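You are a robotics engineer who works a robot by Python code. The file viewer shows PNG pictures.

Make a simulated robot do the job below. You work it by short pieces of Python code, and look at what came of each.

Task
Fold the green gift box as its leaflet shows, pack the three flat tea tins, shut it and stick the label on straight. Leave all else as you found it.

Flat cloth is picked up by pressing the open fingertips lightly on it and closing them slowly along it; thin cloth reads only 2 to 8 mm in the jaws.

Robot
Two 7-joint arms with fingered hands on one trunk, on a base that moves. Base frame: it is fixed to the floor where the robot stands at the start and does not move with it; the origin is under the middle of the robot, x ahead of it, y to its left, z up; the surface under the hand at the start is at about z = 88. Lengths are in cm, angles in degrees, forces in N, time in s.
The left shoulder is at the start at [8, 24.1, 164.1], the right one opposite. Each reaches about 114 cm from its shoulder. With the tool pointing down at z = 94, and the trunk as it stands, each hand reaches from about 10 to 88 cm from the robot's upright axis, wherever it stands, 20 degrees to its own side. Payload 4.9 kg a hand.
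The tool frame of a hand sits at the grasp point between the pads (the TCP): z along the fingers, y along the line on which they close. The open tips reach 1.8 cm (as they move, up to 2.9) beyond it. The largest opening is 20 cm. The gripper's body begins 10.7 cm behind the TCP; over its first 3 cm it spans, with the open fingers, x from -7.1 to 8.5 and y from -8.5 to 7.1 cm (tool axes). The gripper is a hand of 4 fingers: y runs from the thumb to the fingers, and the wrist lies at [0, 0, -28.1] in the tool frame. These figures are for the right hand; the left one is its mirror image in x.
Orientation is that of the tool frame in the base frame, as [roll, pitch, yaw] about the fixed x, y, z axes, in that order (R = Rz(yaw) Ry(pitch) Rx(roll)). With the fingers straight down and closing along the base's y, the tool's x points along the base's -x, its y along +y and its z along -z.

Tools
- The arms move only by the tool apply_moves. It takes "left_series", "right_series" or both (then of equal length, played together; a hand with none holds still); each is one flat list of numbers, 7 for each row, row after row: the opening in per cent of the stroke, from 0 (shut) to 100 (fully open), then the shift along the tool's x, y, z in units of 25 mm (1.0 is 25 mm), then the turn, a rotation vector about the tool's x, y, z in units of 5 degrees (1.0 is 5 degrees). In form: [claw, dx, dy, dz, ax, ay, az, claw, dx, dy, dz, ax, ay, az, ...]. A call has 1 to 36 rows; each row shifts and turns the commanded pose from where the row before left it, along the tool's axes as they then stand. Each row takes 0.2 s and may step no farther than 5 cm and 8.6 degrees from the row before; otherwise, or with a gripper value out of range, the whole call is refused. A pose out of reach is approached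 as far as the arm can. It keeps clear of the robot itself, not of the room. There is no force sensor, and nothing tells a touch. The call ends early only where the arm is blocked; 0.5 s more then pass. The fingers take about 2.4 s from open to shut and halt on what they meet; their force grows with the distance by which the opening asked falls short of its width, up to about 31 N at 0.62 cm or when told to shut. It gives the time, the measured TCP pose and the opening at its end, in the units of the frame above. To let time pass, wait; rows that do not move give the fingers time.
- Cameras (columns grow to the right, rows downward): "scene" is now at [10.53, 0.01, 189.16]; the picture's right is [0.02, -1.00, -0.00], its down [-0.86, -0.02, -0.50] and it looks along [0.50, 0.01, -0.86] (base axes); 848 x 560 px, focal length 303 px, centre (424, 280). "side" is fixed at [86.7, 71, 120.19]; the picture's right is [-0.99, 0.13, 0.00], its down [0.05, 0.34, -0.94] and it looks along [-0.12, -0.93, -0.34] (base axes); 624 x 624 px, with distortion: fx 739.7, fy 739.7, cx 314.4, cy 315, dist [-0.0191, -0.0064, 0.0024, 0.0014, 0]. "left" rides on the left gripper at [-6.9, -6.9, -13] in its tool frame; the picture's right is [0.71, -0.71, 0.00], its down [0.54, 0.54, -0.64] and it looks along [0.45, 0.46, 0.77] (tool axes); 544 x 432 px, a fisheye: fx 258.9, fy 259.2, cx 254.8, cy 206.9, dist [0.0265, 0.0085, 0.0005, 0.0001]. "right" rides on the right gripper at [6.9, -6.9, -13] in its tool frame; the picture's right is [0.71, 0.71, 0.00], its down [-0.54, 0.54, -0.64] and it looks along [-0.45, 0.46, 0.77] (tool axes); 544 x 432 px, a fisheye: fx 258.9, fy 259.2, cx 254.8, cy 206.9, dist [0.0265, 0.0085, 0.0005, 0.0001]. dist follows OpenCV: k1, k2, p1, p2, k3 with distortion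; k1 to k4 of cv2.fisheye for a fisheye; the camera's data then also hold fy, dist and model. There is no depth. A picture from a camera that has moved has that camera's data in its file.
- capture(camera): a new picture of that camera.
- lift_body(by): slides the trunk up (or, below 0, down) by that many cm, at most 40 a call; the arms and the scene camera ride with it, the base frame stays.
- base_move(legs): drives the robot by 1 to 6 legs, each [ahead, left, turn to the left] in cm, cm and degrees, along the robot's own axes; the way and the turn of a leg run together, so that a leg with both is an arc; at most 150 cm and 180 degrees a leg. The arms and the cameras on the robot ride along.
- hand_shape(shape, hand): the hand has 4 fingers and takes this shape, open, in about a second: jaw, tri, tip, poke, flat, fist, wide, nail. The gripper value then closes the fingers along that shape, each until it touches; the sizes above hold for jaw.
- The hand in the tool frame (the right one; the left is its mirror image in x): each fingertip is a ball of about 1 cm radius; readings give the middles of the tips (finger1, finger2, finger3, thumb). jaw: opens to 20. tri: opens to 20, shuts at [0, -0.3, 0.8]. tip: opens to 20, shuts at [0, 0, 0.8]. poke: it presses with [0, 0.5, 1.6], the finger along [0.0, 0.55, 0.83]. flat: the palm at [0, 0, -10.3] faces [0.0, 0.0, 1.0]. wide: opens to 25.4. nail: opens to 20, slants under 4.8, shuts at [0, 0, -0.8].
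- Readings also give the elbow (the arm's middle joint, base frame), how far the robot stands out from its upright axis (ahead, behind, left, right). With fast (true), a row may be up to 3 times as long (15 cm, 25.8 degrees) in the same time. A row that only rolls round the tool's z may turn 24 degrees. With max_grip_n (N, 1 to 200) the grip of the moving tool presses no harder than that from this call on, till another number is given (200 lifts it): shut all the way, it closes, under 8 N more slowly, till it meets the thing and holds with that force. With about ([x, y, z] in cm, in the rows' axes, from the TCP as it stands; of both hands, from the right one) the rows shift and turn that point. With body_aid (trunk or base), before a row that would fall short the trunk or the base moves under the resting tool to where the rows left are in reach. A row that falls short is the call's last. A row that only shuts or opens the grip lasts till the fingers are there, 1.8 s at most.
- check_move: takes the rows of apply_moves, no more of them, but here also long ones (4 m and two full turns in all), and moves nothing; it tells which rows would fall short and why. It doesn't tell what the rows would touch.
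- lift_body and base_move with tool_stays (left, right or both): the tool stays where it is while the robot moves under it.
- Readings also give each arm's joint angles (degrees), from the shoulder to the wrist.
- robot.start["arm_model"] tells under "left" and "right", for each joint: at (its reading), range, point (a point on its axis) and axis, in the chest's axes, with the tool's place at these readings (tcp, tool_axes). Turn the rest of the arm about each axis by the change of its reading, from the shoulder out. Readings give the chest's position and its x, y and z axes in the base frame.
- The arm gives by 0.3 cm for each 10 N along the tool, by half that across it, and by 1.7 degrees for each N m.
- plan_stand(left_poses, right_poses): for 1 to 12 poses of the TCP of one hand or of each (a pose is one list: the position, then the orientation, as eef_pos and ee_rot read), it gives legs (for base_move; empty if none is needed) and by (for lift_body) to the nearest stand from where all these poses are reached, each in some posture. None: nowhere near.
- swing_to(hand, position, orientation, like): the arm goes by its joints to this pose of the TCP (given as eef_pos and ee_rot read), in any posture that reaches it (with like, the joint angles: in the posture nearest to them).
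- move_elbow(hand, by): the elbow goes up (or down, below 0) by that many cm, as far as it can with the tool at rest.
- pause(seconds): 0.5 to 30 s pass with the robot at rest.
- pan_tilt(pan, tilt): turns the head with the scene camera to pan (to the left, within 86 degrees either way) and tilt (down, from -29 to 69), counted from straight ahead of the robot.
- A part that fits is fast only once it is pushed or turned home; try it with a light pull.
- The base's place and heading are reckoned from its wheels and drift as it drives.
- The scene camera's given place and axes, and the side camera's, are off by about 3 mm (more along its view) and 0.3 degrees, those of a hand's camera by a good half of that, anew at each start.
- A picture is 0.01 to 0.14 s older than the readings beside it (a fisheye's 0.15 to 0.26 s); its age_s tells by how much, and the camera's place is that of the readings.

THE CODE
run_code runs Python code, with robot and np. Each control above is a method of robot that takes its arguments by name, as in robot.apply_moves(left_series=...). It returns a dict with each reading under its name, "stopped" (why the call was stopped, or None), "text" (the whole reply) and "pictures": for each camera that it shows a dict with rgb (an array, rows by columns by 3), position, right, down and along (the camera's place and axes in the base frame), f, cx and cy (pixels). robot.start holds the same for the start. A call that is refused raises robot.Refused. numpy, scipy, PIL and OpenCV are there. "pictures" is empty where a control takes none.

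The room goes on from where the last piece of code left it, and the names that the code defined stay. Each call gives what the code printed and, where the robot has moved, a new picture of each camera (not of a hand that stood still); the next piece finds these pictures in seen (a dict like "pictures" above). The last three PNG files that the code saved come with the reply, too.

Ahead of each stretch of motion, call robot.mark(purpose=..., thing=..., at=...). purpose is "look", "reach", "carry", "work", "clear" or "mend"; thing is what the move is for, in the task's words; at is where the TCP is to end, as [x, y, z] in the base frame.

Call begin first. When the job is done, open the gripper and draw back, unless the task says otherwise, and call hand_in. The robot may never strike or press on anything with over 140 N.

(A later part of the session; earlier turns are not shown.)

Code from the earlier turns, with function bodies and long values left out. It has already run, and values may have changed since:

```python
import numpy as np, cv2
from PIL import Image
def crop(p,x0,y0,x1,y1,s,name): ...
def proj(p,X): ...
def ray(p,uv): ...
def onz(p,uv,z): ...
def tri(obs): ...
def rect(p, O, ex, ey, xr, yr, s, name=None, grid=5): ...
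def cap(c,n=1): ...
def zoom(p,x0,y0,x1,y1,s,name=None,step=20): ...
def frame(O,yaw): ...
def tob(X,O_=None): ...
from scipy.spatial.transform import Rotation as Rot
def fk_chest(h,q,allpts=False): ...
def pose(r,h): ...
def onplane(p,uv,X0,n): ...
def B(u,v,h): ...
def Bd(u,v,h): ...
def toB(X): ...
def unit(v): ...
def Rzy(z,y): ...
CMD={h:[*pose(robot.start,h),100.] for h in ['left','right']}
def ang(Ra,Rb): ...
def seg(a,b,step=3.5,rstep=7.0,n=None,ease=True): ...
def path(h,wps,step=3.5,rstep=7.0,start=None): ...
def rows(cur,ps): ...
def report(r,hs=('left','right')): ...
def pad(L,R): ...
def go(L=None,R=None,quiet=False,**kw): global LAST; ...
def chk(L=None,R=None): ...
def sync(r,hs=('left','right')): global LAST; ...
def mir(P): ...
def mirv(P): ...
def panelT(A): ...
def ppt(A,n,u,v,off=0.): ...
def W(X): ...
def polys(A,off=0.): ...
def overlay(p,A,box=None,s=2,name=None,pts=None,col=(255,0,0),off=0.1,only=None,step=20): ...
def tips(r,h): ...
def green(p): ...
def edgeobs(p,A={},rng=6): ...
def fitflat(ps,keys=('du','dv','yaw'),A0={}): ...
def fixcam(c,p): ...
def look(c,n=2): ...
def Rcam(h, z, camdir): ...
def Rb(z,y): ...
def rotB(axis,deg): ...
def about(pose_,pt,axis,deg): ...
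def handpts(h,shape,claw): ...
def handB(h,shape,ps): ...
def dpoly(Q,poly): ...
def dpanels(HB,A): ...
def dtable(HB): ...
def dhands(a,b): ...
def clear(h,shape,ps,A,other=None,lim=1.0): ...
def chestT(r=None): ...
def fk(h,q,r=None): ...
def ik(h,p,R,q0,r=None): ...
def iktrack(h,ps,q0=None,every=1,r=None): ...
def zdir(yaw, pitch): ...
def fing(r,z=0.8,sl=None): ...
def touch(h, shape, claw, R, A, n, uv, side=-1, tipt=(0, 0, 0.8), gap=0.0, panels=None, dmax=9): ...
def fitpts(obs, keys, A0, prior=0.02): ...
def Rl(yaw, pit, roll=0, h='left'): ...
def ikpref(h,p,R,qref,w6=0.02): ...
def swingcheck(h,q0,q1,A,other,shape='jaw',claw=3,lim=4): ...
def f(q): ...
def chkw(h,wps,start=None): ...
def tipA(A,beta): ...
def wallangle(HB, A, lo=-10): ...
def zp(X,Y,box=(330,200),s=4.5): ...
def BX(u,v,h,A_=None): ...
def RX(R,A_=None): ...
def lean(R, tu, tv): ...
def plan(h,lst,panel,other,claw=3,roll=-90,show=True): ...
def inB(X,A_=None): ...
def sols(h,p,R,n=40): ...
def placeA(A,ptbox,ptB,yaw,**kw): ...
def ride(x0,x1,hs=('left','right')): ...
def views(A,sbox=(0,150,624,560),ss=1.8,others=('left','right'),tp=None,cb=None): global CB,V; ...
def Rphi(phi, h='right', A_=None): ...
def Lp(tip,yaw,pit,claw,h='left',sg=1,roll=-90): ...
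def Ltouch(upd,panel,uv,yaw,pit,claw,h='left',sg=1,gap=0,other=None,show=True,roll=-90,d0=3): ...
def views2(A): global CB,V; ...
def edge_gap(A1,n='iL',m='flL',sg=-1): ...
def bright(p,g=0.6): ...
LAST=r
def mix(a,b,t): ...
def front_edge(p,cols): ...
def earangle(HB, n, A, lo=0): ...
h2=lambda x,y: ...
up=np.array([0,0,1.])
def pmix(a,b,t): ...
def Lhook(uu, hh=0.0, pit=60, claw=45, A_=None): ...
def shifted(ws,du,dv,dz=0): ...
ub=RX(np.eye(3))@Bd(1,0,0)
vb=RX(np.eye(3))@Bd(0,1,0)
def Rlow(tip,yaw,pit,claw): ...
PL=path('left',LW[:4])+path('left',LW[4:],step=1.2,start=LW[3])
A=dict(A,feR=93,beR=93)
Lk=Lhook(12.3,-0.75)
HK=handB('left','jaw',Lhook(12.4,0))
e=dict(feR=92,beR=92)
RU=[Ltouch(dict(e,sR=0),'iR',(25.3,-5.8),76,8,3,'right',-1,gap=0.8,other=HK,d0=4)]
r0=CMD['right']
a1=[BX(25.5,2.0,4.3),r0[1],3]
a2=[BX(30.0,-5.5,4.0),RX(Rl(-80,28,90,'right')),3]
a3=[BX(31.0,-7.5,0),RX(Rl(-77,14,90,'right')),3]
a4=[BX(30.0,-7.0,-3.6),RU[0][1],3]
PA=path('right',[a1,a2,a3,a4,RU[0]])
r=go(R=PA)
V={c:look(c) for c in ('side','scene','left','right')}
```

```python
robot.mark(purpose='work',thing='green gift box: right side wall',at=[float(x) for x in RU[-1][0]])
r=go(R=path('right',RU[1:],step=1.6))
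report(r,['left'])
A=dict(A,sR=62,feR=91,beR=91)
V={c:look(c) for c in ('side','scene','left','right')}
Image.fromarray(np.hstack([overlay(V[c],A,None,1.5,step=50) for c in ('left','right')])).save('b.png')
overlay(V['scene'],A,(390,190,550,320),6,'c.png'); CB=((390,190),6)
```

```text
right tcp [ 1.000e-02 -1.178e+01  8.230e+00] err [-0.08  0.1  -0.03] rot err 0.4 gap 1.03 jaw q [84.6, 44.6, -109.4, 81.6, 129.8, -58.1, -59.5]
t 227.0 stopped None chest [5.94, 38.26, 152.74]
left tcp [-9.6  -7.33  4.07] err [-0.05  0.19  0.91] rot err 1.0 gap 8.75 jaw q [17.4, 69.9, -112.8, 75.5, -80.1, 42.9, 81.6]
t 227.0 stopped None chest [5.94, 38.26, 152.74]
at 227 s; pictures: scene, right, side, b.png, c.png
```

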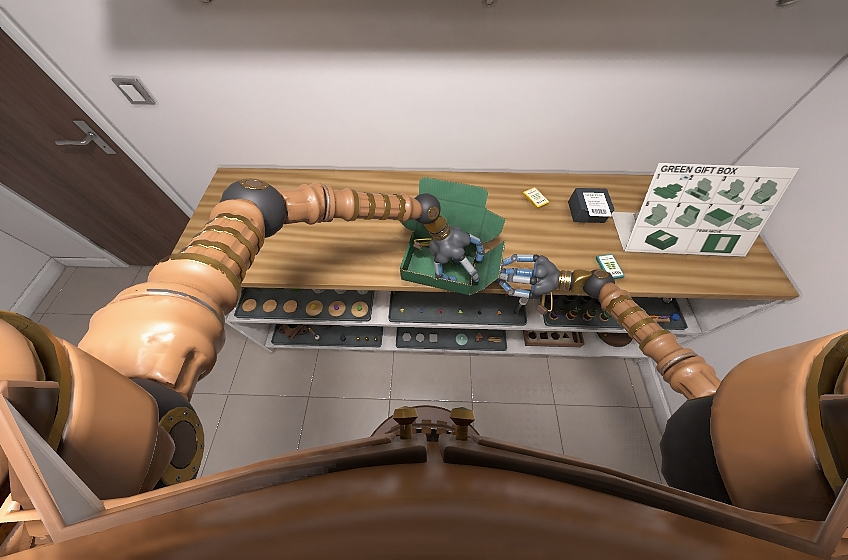

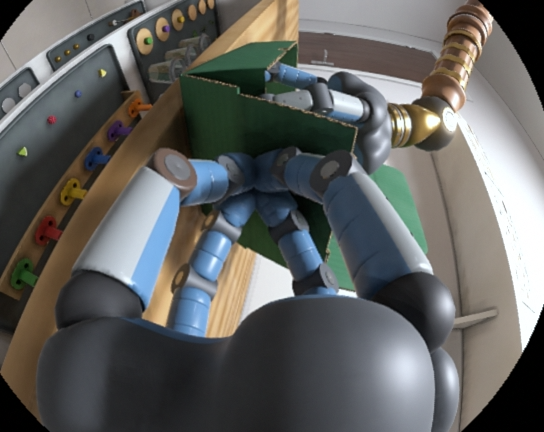

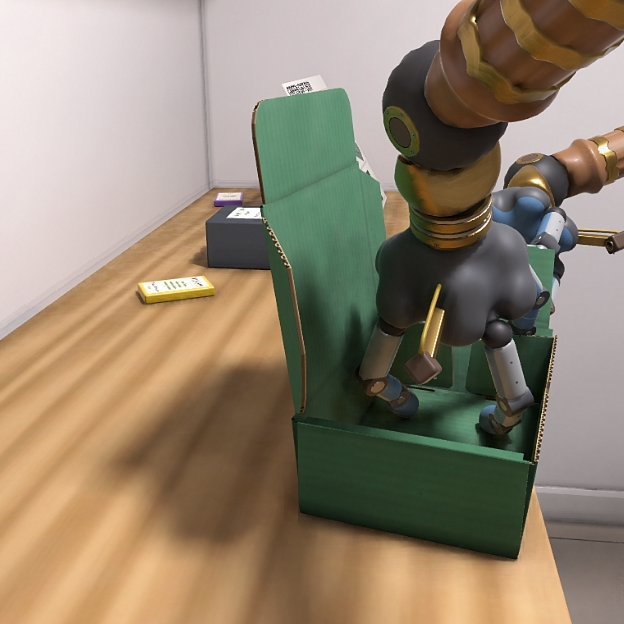

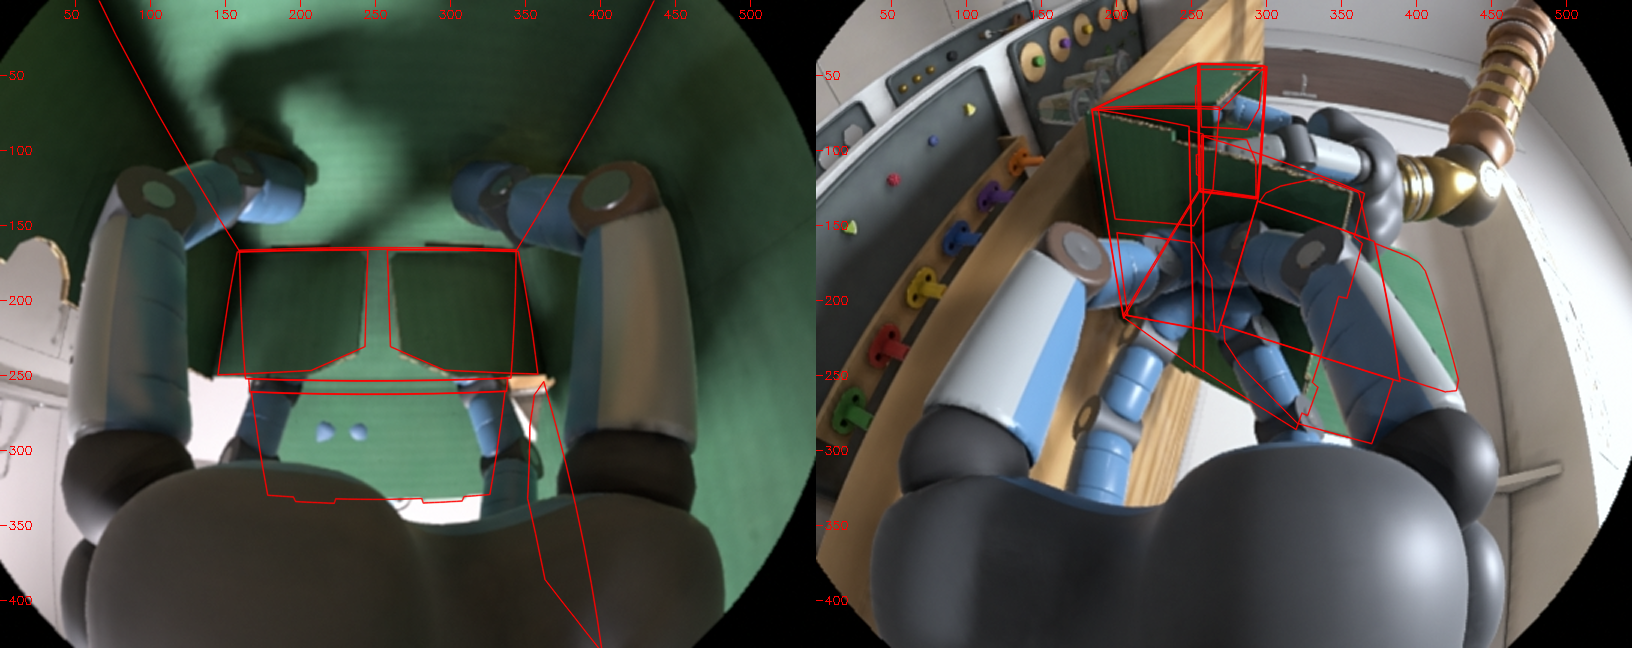

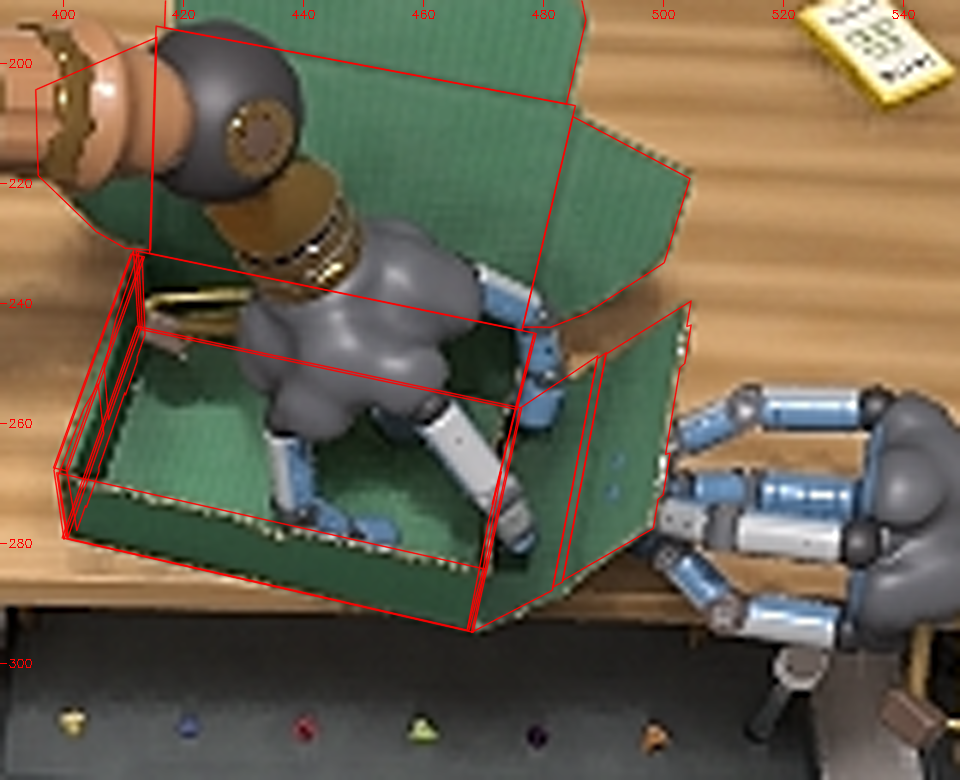

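```python
p=V['left']
im=overlay(p,dict(A,feR=95,beR=95),(130,140,390,290),4,None,step=20)
raw=np.array(Image.fromarray(bright(p)['rgb'] if isinstance(bright(p),dict) else bright(p)).crop((130,140,390,290)).resize((1040,600),Image.BICUBIC))
Image.fromarray(np.vstack([im,raw])).save('a.png')
print(inB(tips(LAST,'left')).round(2), inB(tips(LAST,'right')).round(2))
```

```text
[[ 5.53 -3.65  1.51]
 [12.22 -3.66  5.18]
 [12.18  4.06  5.2 ]
 [ 5.51  3.84  1.51]] [[18.16 -2.64  8.74]
 [18.04 -1.12  8.86]
 [18.43 -1.25  7.43]
 [18.5  -2.69  7.27]]
at 227 s; pictures: a.png
```

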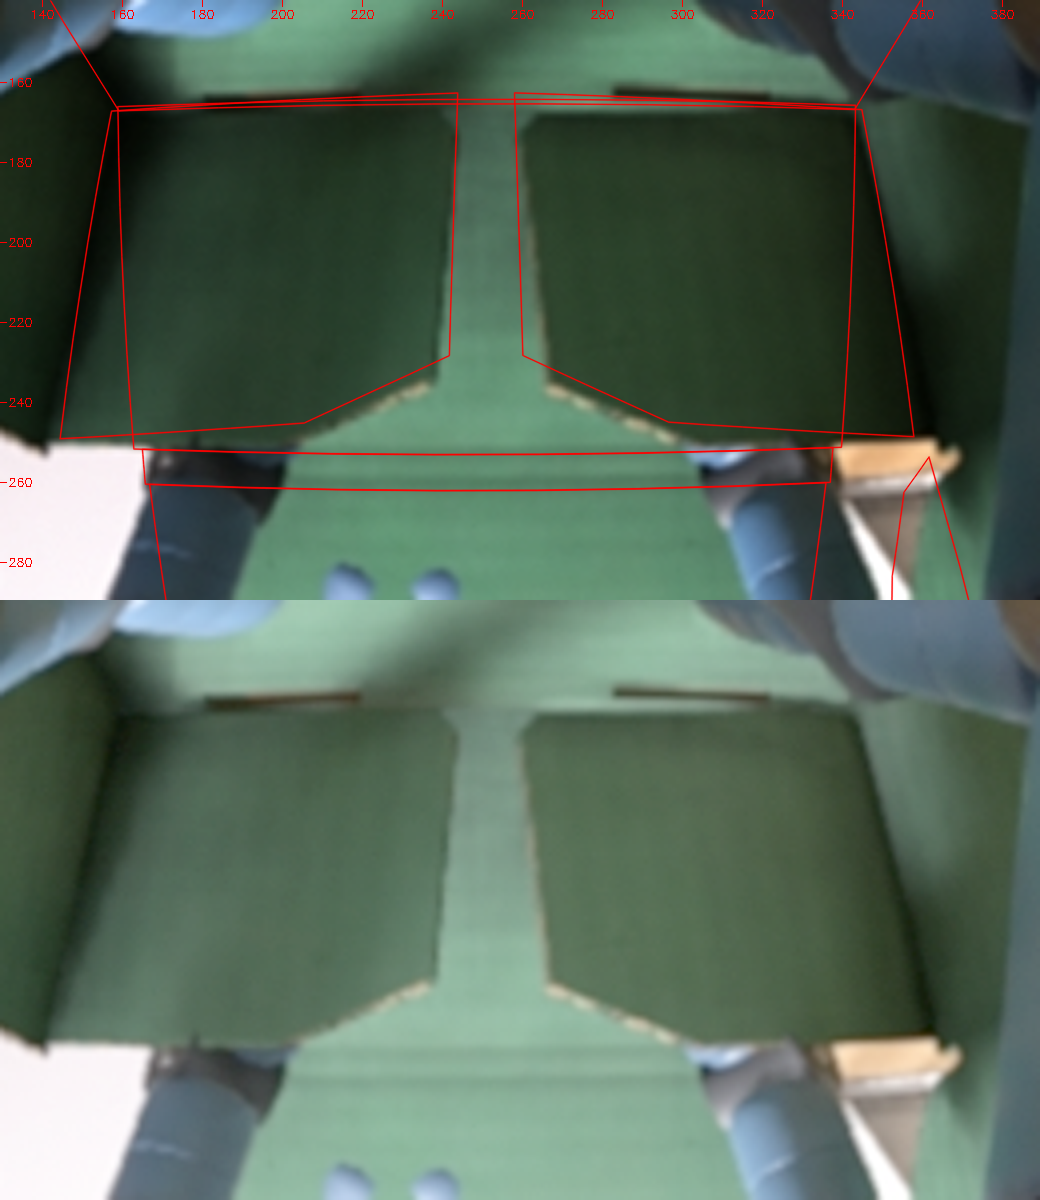

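```python
A=dict(A,front=87.5,back=87.5,feR=95,beR=95)
Lt=tips(LAST,'left'); piv=(Lt[0]+Lt[3])/2+(CMD['left'][0]-pose(LAST,'left')[0])
def rotabout(ps,P,axis_vec,deg):
    M=Rot.from_rotvec(np.array(axis_vec)*np.radians(deg)).as_matrix(); return [P+M@(ps[0]-P),M@ps[1],ps[2]]
Lk2=rotabout(CMD['left'],piv,vb,-7.5); Lk2[0]=Lk2[0]-0.13*ub
print('pitch',np.degrees(np.arcsin(-Lk2[1][2,2])))
act=[Lk2[0]-(CMD['left'][0]-pose(LAST,'left')[0]),Lk2[1],45]; HK2=handB('left','jaw',act)
print(clear('left','jaw',act,dict(A,sR=85,feR=110,beR=110)))
e=dict(feR=110,beR=110)
RU2=[Ltouch(dict(e,sR=a),'iR',uv,yw,pt,3,'right',-1,other=HK2,gap=-0.25) for a,uv,yw,pt in ((73,(22.3,-1.8),89,17),(85,(22.2,-1.6),90,20))]
PL=path('left',[Lk2+[dict(n=3)]]); PR=path('right',RU2,step=1.0)
robot.mark(purpose='work',thing='green gift box: right side wall',at=[float(x) for x in RU2[-1][0]])
r=go(L=PL,R=PR)
print(inB(tips(r,'left')).round(2))
A=dict(A,sR=85,feR=108,beR=108)
V={c:look(c) for c in ('side','scene','left','right')}
Image.fromarray(np.hstack([overlay(V[c],A,None,1.5,step=50) for c in ('left','right')])).save('b.png')
overlay(V['scene'],A,(390,190,550,320),6,'c.png'); CB=((390,190),6)
```

```text
pitch 52.49999999999998
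 base:0.1(f1d@5.4,-3.7+) back:0.9(thp@0.4,12.6+) feR:-0.2(f2d@15.2,-15.1-) beR:-0.3(f3d@14.9,15.1-) sR:-0.4(f3d@17.8,4.1+) pR:0.0(f2d@18.6,-4.0+) iR:0.2(f2d@19.3,-4.4+) table:0.3(f1d)
{'feR': 110, 'beR': 110, 'sR': 73} d 1.0 tcp [16.8 -1.8  9.2]  pR:0.9(thd@20.8,-2.7-) iR:-0.3(f1d@22.3,-2.7-) hands:3.1(thd/f2d)
{'feR': 110, 'beR': 110, 'sR': 85} d 1.0 tcp [14.8 -1.6  9.8]  sR:1.0(thd@20.5,-2.5-) pR:0.6(thd@20.5,-2.5-) iR:-0.3(f2d@22.2,-0.7-) hands:1.5(thd/f2d)
left tcp [-10.25  -7.02   4.35] err [-0.22  0.38  0.83] rot err 0.8 gap 8.94 jaw q [21.9, 65.1, -108.6, 73.9, -74.5, 43.8, 70.1]
right tcp [ -3.91 -10.36   9.69] err [-0.06  0.14 -0.07] rot err 0.3 gap 1.03 jaw q [79.5, 48.9, -110.5, 87.8, 125.3, -50.5, -50.7]
t 228.7 stopped None chest [6.09, 38.15, 152.61]
[[ 5.28 -3.55  1.43]
 [11.24 -3.63  5.93]
 [11.3   4.1   6.06]
 [ 5.18  4.13  1.56]]
at 229 s; pictures: scene, right, left, side, b.png, c.png
```

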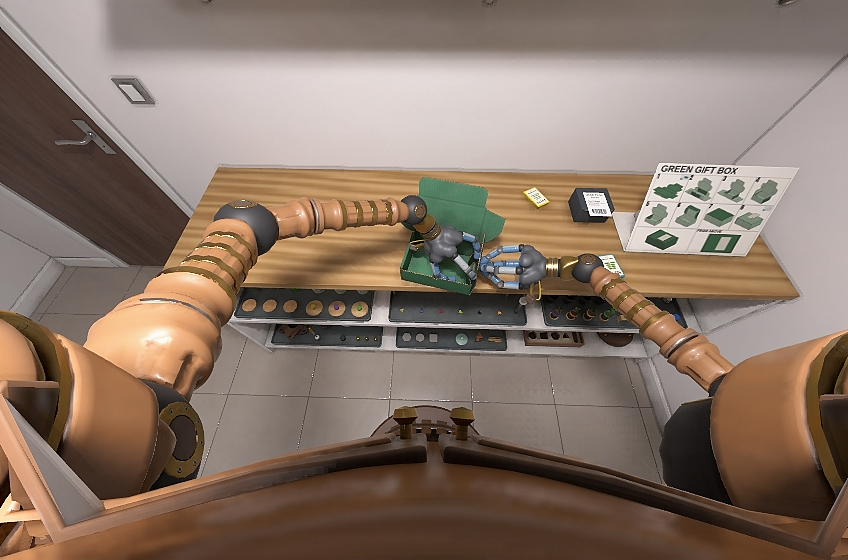

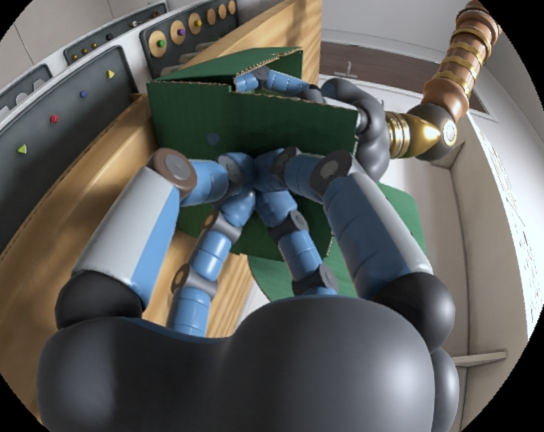

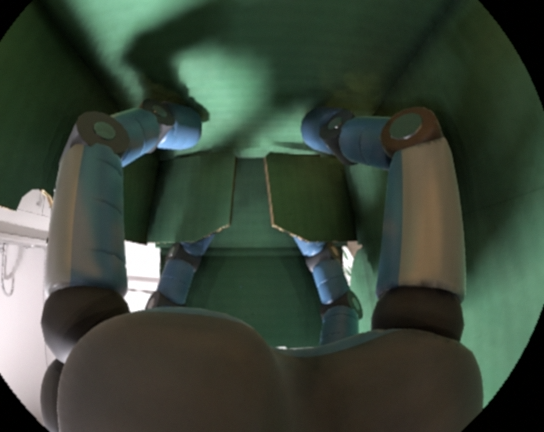

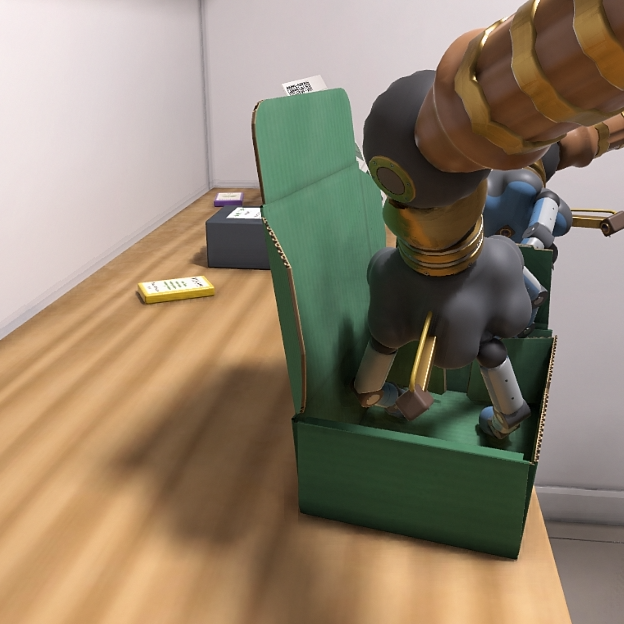

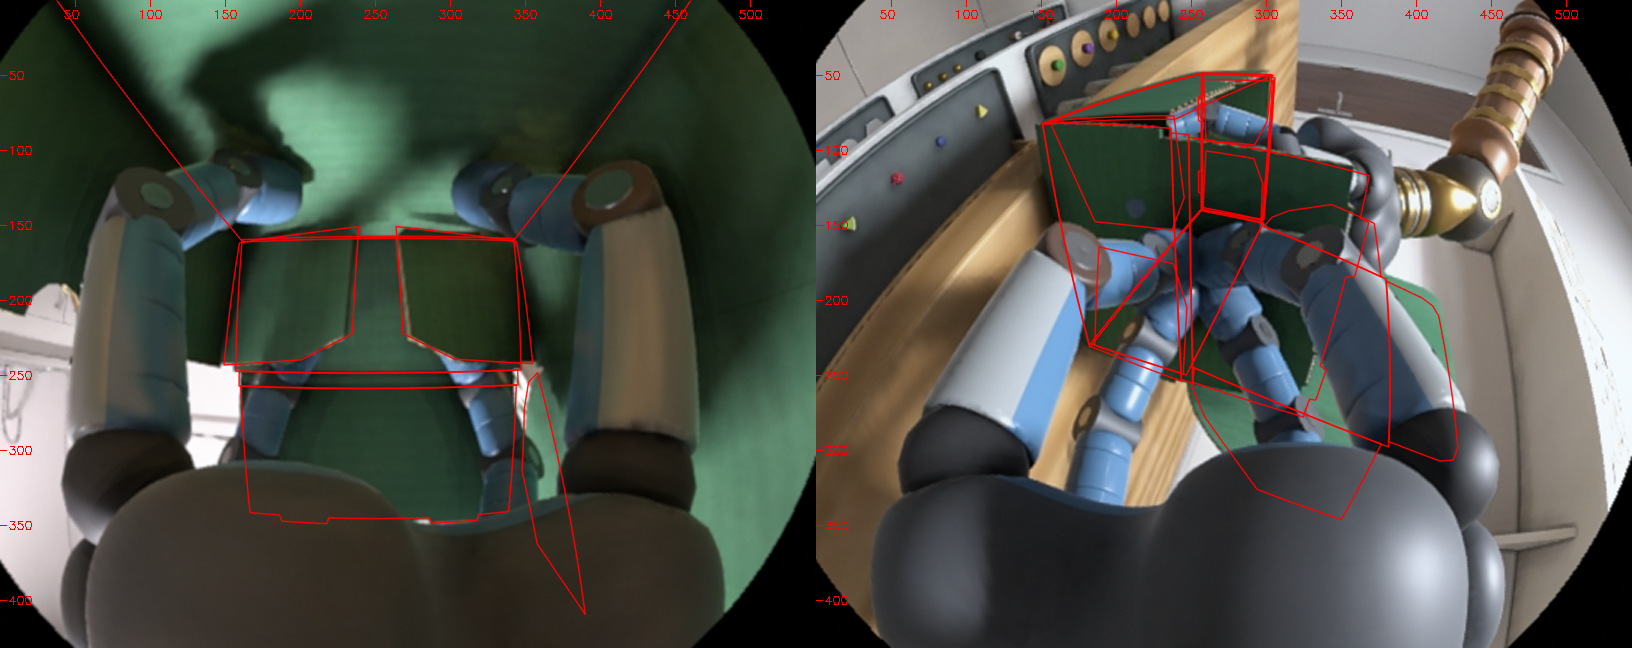

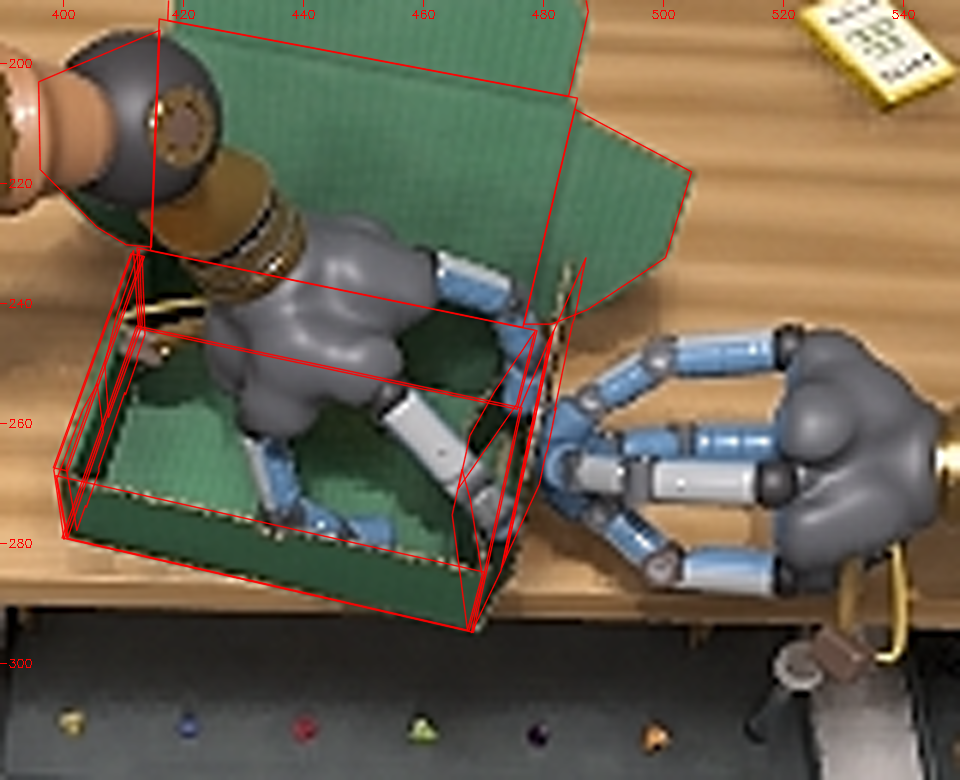

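```python
e=dict(feR=88,beR=88)
Rsup=[Ltouch(dict(e,sR=a),'iR',uv,yw,pt,3,'right',-1,gap=-0.25) for a,uv,yw,pt in ((65,(22.3,-1.7),89,18),(46,(22.3,-1.7),88,16))]
Lk3=rotabout(CMD['left'],piv,vb,15); Lk3[0]=Lk3[0]+0.26*ub
print('pitch',np.degrees(np.arcsin(-Lk3[1][2,2])))
off=CMD['left'][0]-pose(LAST,'left')[0]
A2=dict(A,sR=46,feR=87,beR=87)
HR=handB('right','jaw',Rsup[-1])
print(clear('left','jaw',[Lk3[0]-off,Lk3[1],45],A2,HR))
u1=[Lk3[0]+1.5*up+0.5*ub,Lk3[1],45]; u2=[Lk3[0]+5.4*up+0.5*ub,Lk3[1],45]
RL=RX(Rl(90,90,-180))
u3=[BX(3,0,7.6),pmix(u2,[0*up,RL,0],.5)[1],38]; u4=[BX(-4.3,0,4),RL,34]; u5=[BX(-4.3,0,1.35),RL,34]
PL2=path('left',[u1,u2,u3,u4,u5+[dict(n=2)]],start=Lk3,step=2.8)
for w in PL2: print(inB(w[0]).round(1),round(w[2]),clear('left','jaw',w,A2,HR))
print(chkw('left',[Lk3,u1,u2,u3,u4,u5]))
```

```text
{'feR': 88, 'beR': 88, 'sR': 65} d 1.0 tcp [18.2 -1.7  8.6]  iR:-0.3(f1d@22.3,-2.6-)
{'feR': 88, 'beR': 88, 'sR': 46} d 1.1 tcp [20.9 -1.7  6.2]  iR:-0.3(f1d@23.7,-3.5-)
pitch 67.49999999999994
 base:0.1(f1d@5.4,-3.6+) back:0.8(thp@1.6,13.7+) feR:-0.5(f2d@16.0,-11.8-) beR:-0.4(f3d@15.3,11.8-) table:0.3(f1d) hands:5.2(f2d/f1d)
[ 9.5 -0.   4.3] 45  base:0.7(f1d@6.2,-3.9+) feR:0.3(f2d@15.7,-12.4-) beR:0.3(f3d@15.7,12.4-) table:1.0(f1d) hands:4.5(f2d/f1d)
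[ 9.5 -0.   6.2] 45  feR:0.3(f2d@15.8,-14.4-) beR:0.3(f3d@15.8,14.4-) hands:4.4(f2d/f1d)
[ 9.5 -0.   8.2] 45  hands:4.7(f2d/f1d)
[ 7.3 -0.   8. ] 43  feR:0.3(f2d@15.9,-15.8+) beR:0.3(f3d@15.9,15.8+) hands:6.8(f2d/f1d)
[5.2 0.  7.8] 40  hands:8.9(f2d/f1d)
[3.  0.  7.6] 38  hands:11.0(f2d/f1d)
[0.6 0.  6.4] 37  hands:13.2(f2m/f1d)
[-1.9 -0.   5.2] 35  hands:15.1(f2p/f1d)
[-4.3  0.   4. ] 34  pL:0.7(thm@-21.8,4.9-) iL:0.7(thm@-19.4,4.9-) hands:17.0(f2p/f1d)
[-4.3  0.   2.7] 34  base:0.5(f1d@-7.4,-3.1+) feL:0.9(f1p@-14.4,-15.1+) beL:0.9(thp@-14.4,15.1+) pL:0.3(thp@-21.6,5.2-) iL:0.3(thp@-19.8,5.2-) table:0.8(f1d) hands:16.9(f2p/f1d)
[-4.3  0.   1.3] 34  base:-0.8(f1d@-7.4,-3.1+) feL:0.8(f1p@-14.4,-13.8+) beL:0.8(thp@-14.4,13.8+) pL:0.4(thp@-21.8,5.0+) iL:0.2(thp@-21.2,5.2-) table:-0.6(f1d) hands:16.9(f2p/f1d)
every row is in reach
at 229 s; pictures: scene, side
```

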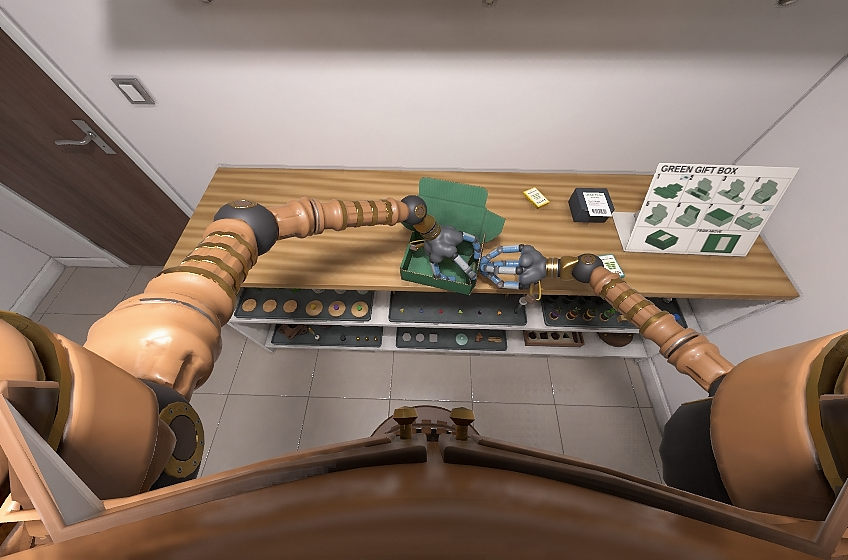

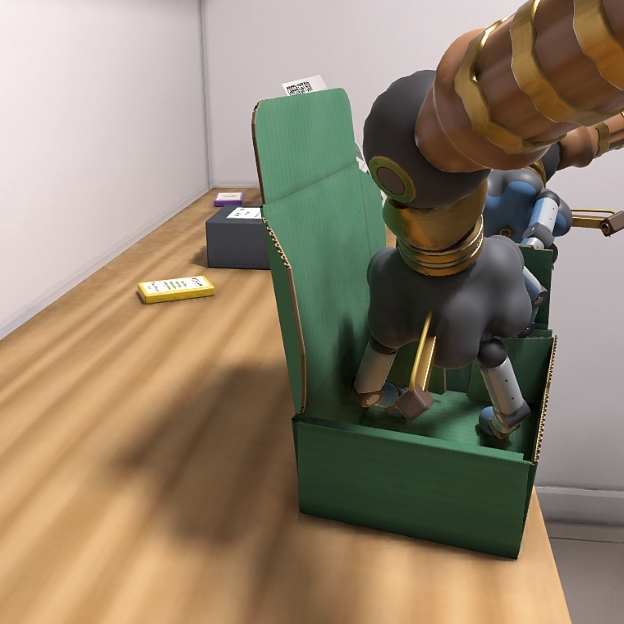

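```python
robot.mark(purpose='clear',thing='green gift box: right ears',at=[float(x) for x in u2[0]])
PR=path('right',Rsup,step=1.8); PL=path('left',[CMD['left']+[dict(n=1)],Lk3+[dict(n=4)]])
r=go(L=PL,R=PR)
print(inB(tips(r,'left')).round(2))
A=dict(A2)
V={c:look(c) for c in ('side','scene','left','right')}
Image.fromarray(np.hstack([overlay(V[c],A,None,1.5,step=50) for c in ('left','right')])).save('b.png')
overlay(V['scene'],A,(390,190,550,320),6,'c.png'); CB=((390,190),6)
```

```text
left tcp [-9.05 -7.35  3.7 ] err [0.07 0.27 0.91] rot err 0.9 gap 9.12 jaw q [12.3, 73.6, -116.0, 75.1, -83.4, 44.4, 89.9]
right tcp [  2.13 -11.98   6.25] err [0.01 0.07 0.04] rot err 0.2 gap 1.03 jaw q [84.0, 45.1, -109.5, 78.5, 129.7, -59.2, -61.3]
t 230.4 stopped None chest [5.96, 38.28, 152.66]
[[ 5.56 -3.54  1.47]
 [12.79 -3.65  4.36]
 [12.77  4.1   4.33]
 [ 5.69  4.09  1.67]]
at 230 s; pictures: scene, right, left, side, b.png, c.png
```

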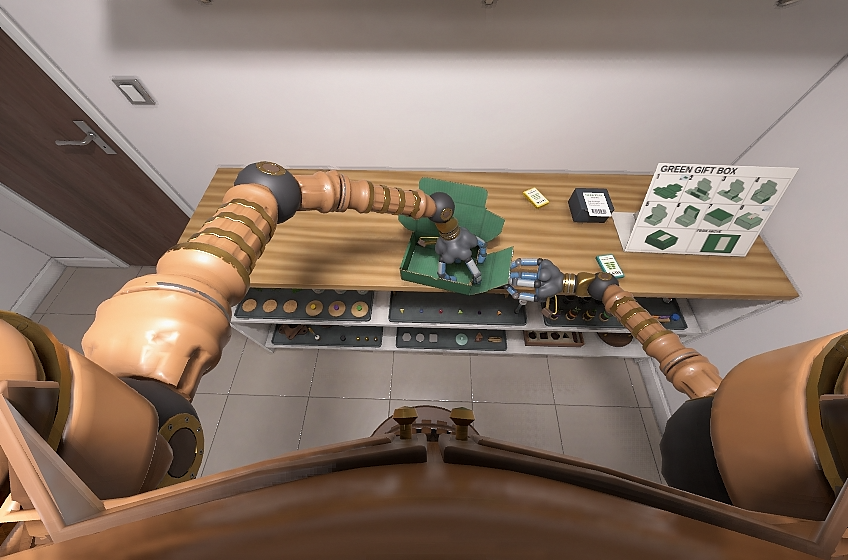

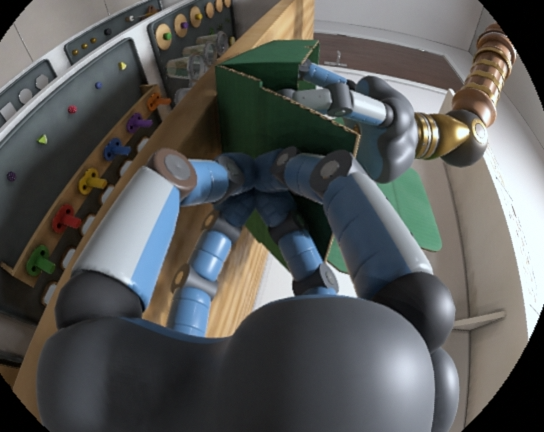

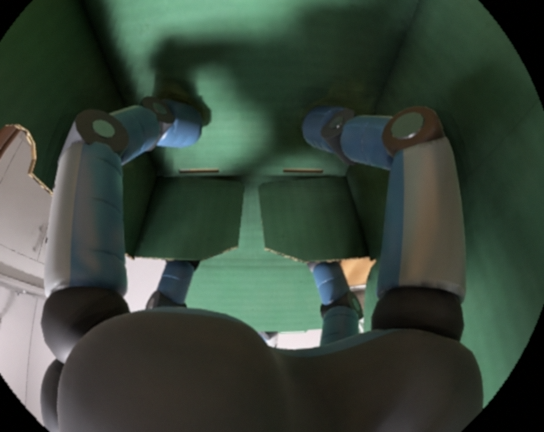

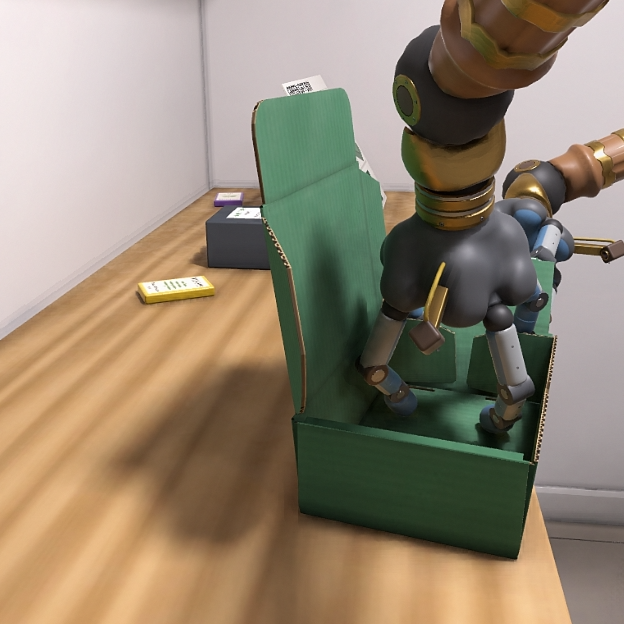

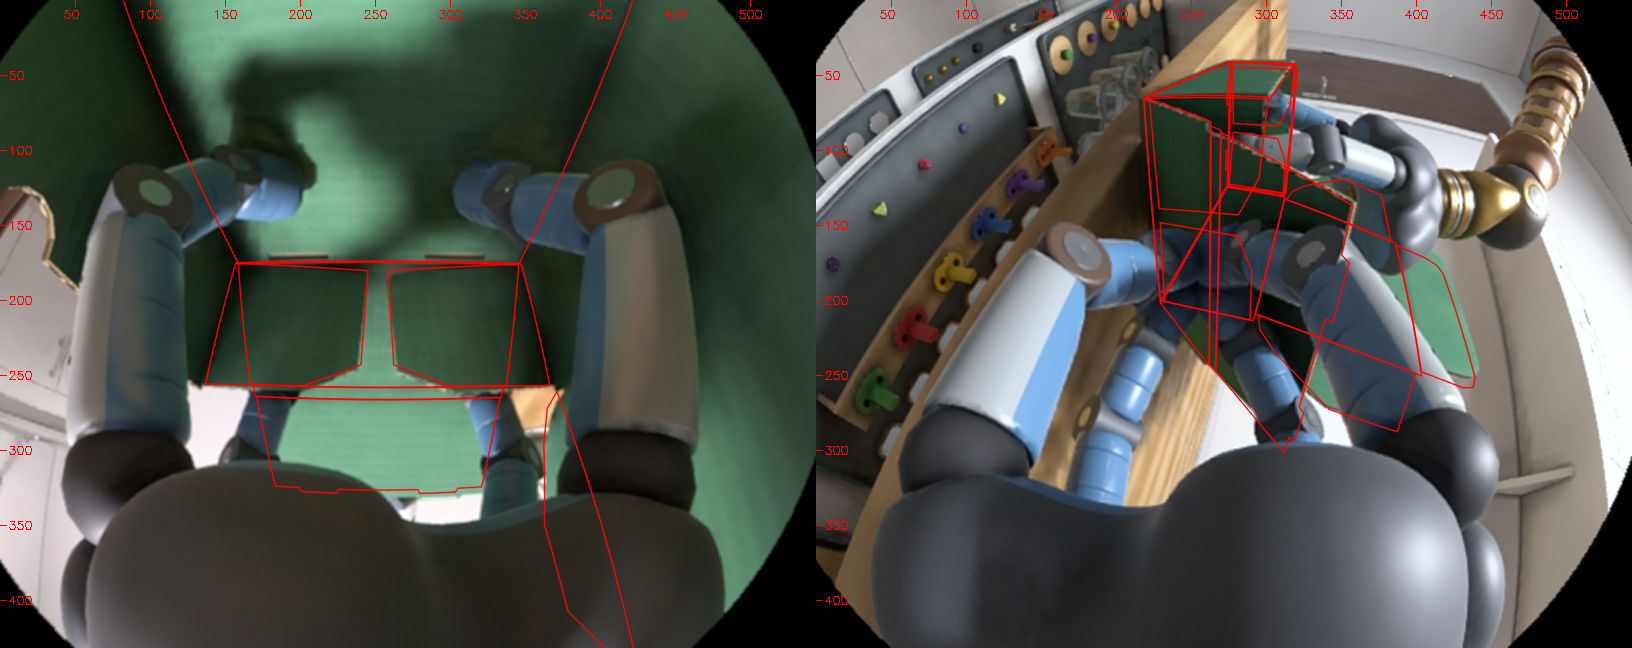

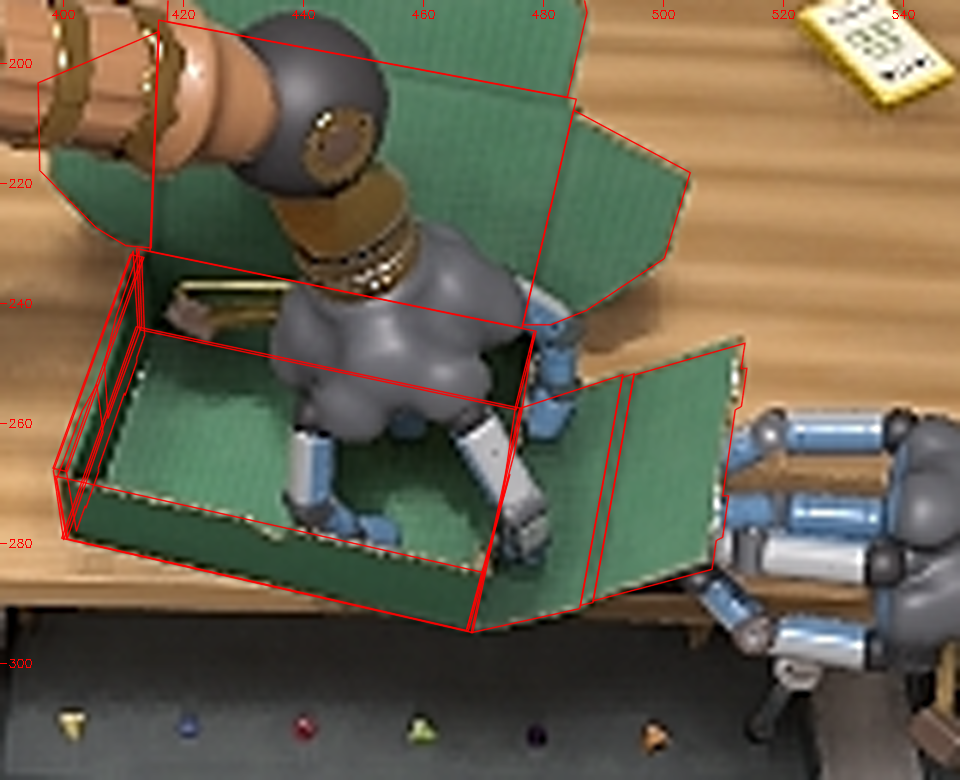

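```python
u1=[Lk3[0]+1.5*up+0.7*ub,Lk3[1],45]; u2=[Lk3[0]+5.9*up+0.9*ub,Lk3[1],45]
u3=[BX(3.5,0,8.2),pmix(u2,[0*up,RL,0],.5)[1],38]; u4=[BX(-4.0,0,4),RL,34]
robot.mark(purpose='clear',thing='green gift box: right ears',at=[float(x) for x in u4[0]])
r=go(L=path('left',[u1,u2,u3,u4],step=2.8))
V={c:look(c) for c in ('side','scene','left','right')}
Image.fromarray(np.hstack([overlay(V[c],A,None,1.5,step=50) for c in ('left','right')])).save('b.png')
overlay(V['scene'],A,(390,190,550,320),6,'c.png'); CB=((390,190),6)
```

```text
left tcp [-21.97  -4.6    3.92] err [-0.22  0.03 -0.08] rot err 0.3 gap 6.75 jaw q [11.9, 83.2, -126.2, 79.7, -91.1, 53.1, 101.2]
t 233.5 stopped None chest [6.32, 38.19, 152.74]
at 234 s; pictures: scene, left, side, b.png, c.png
```

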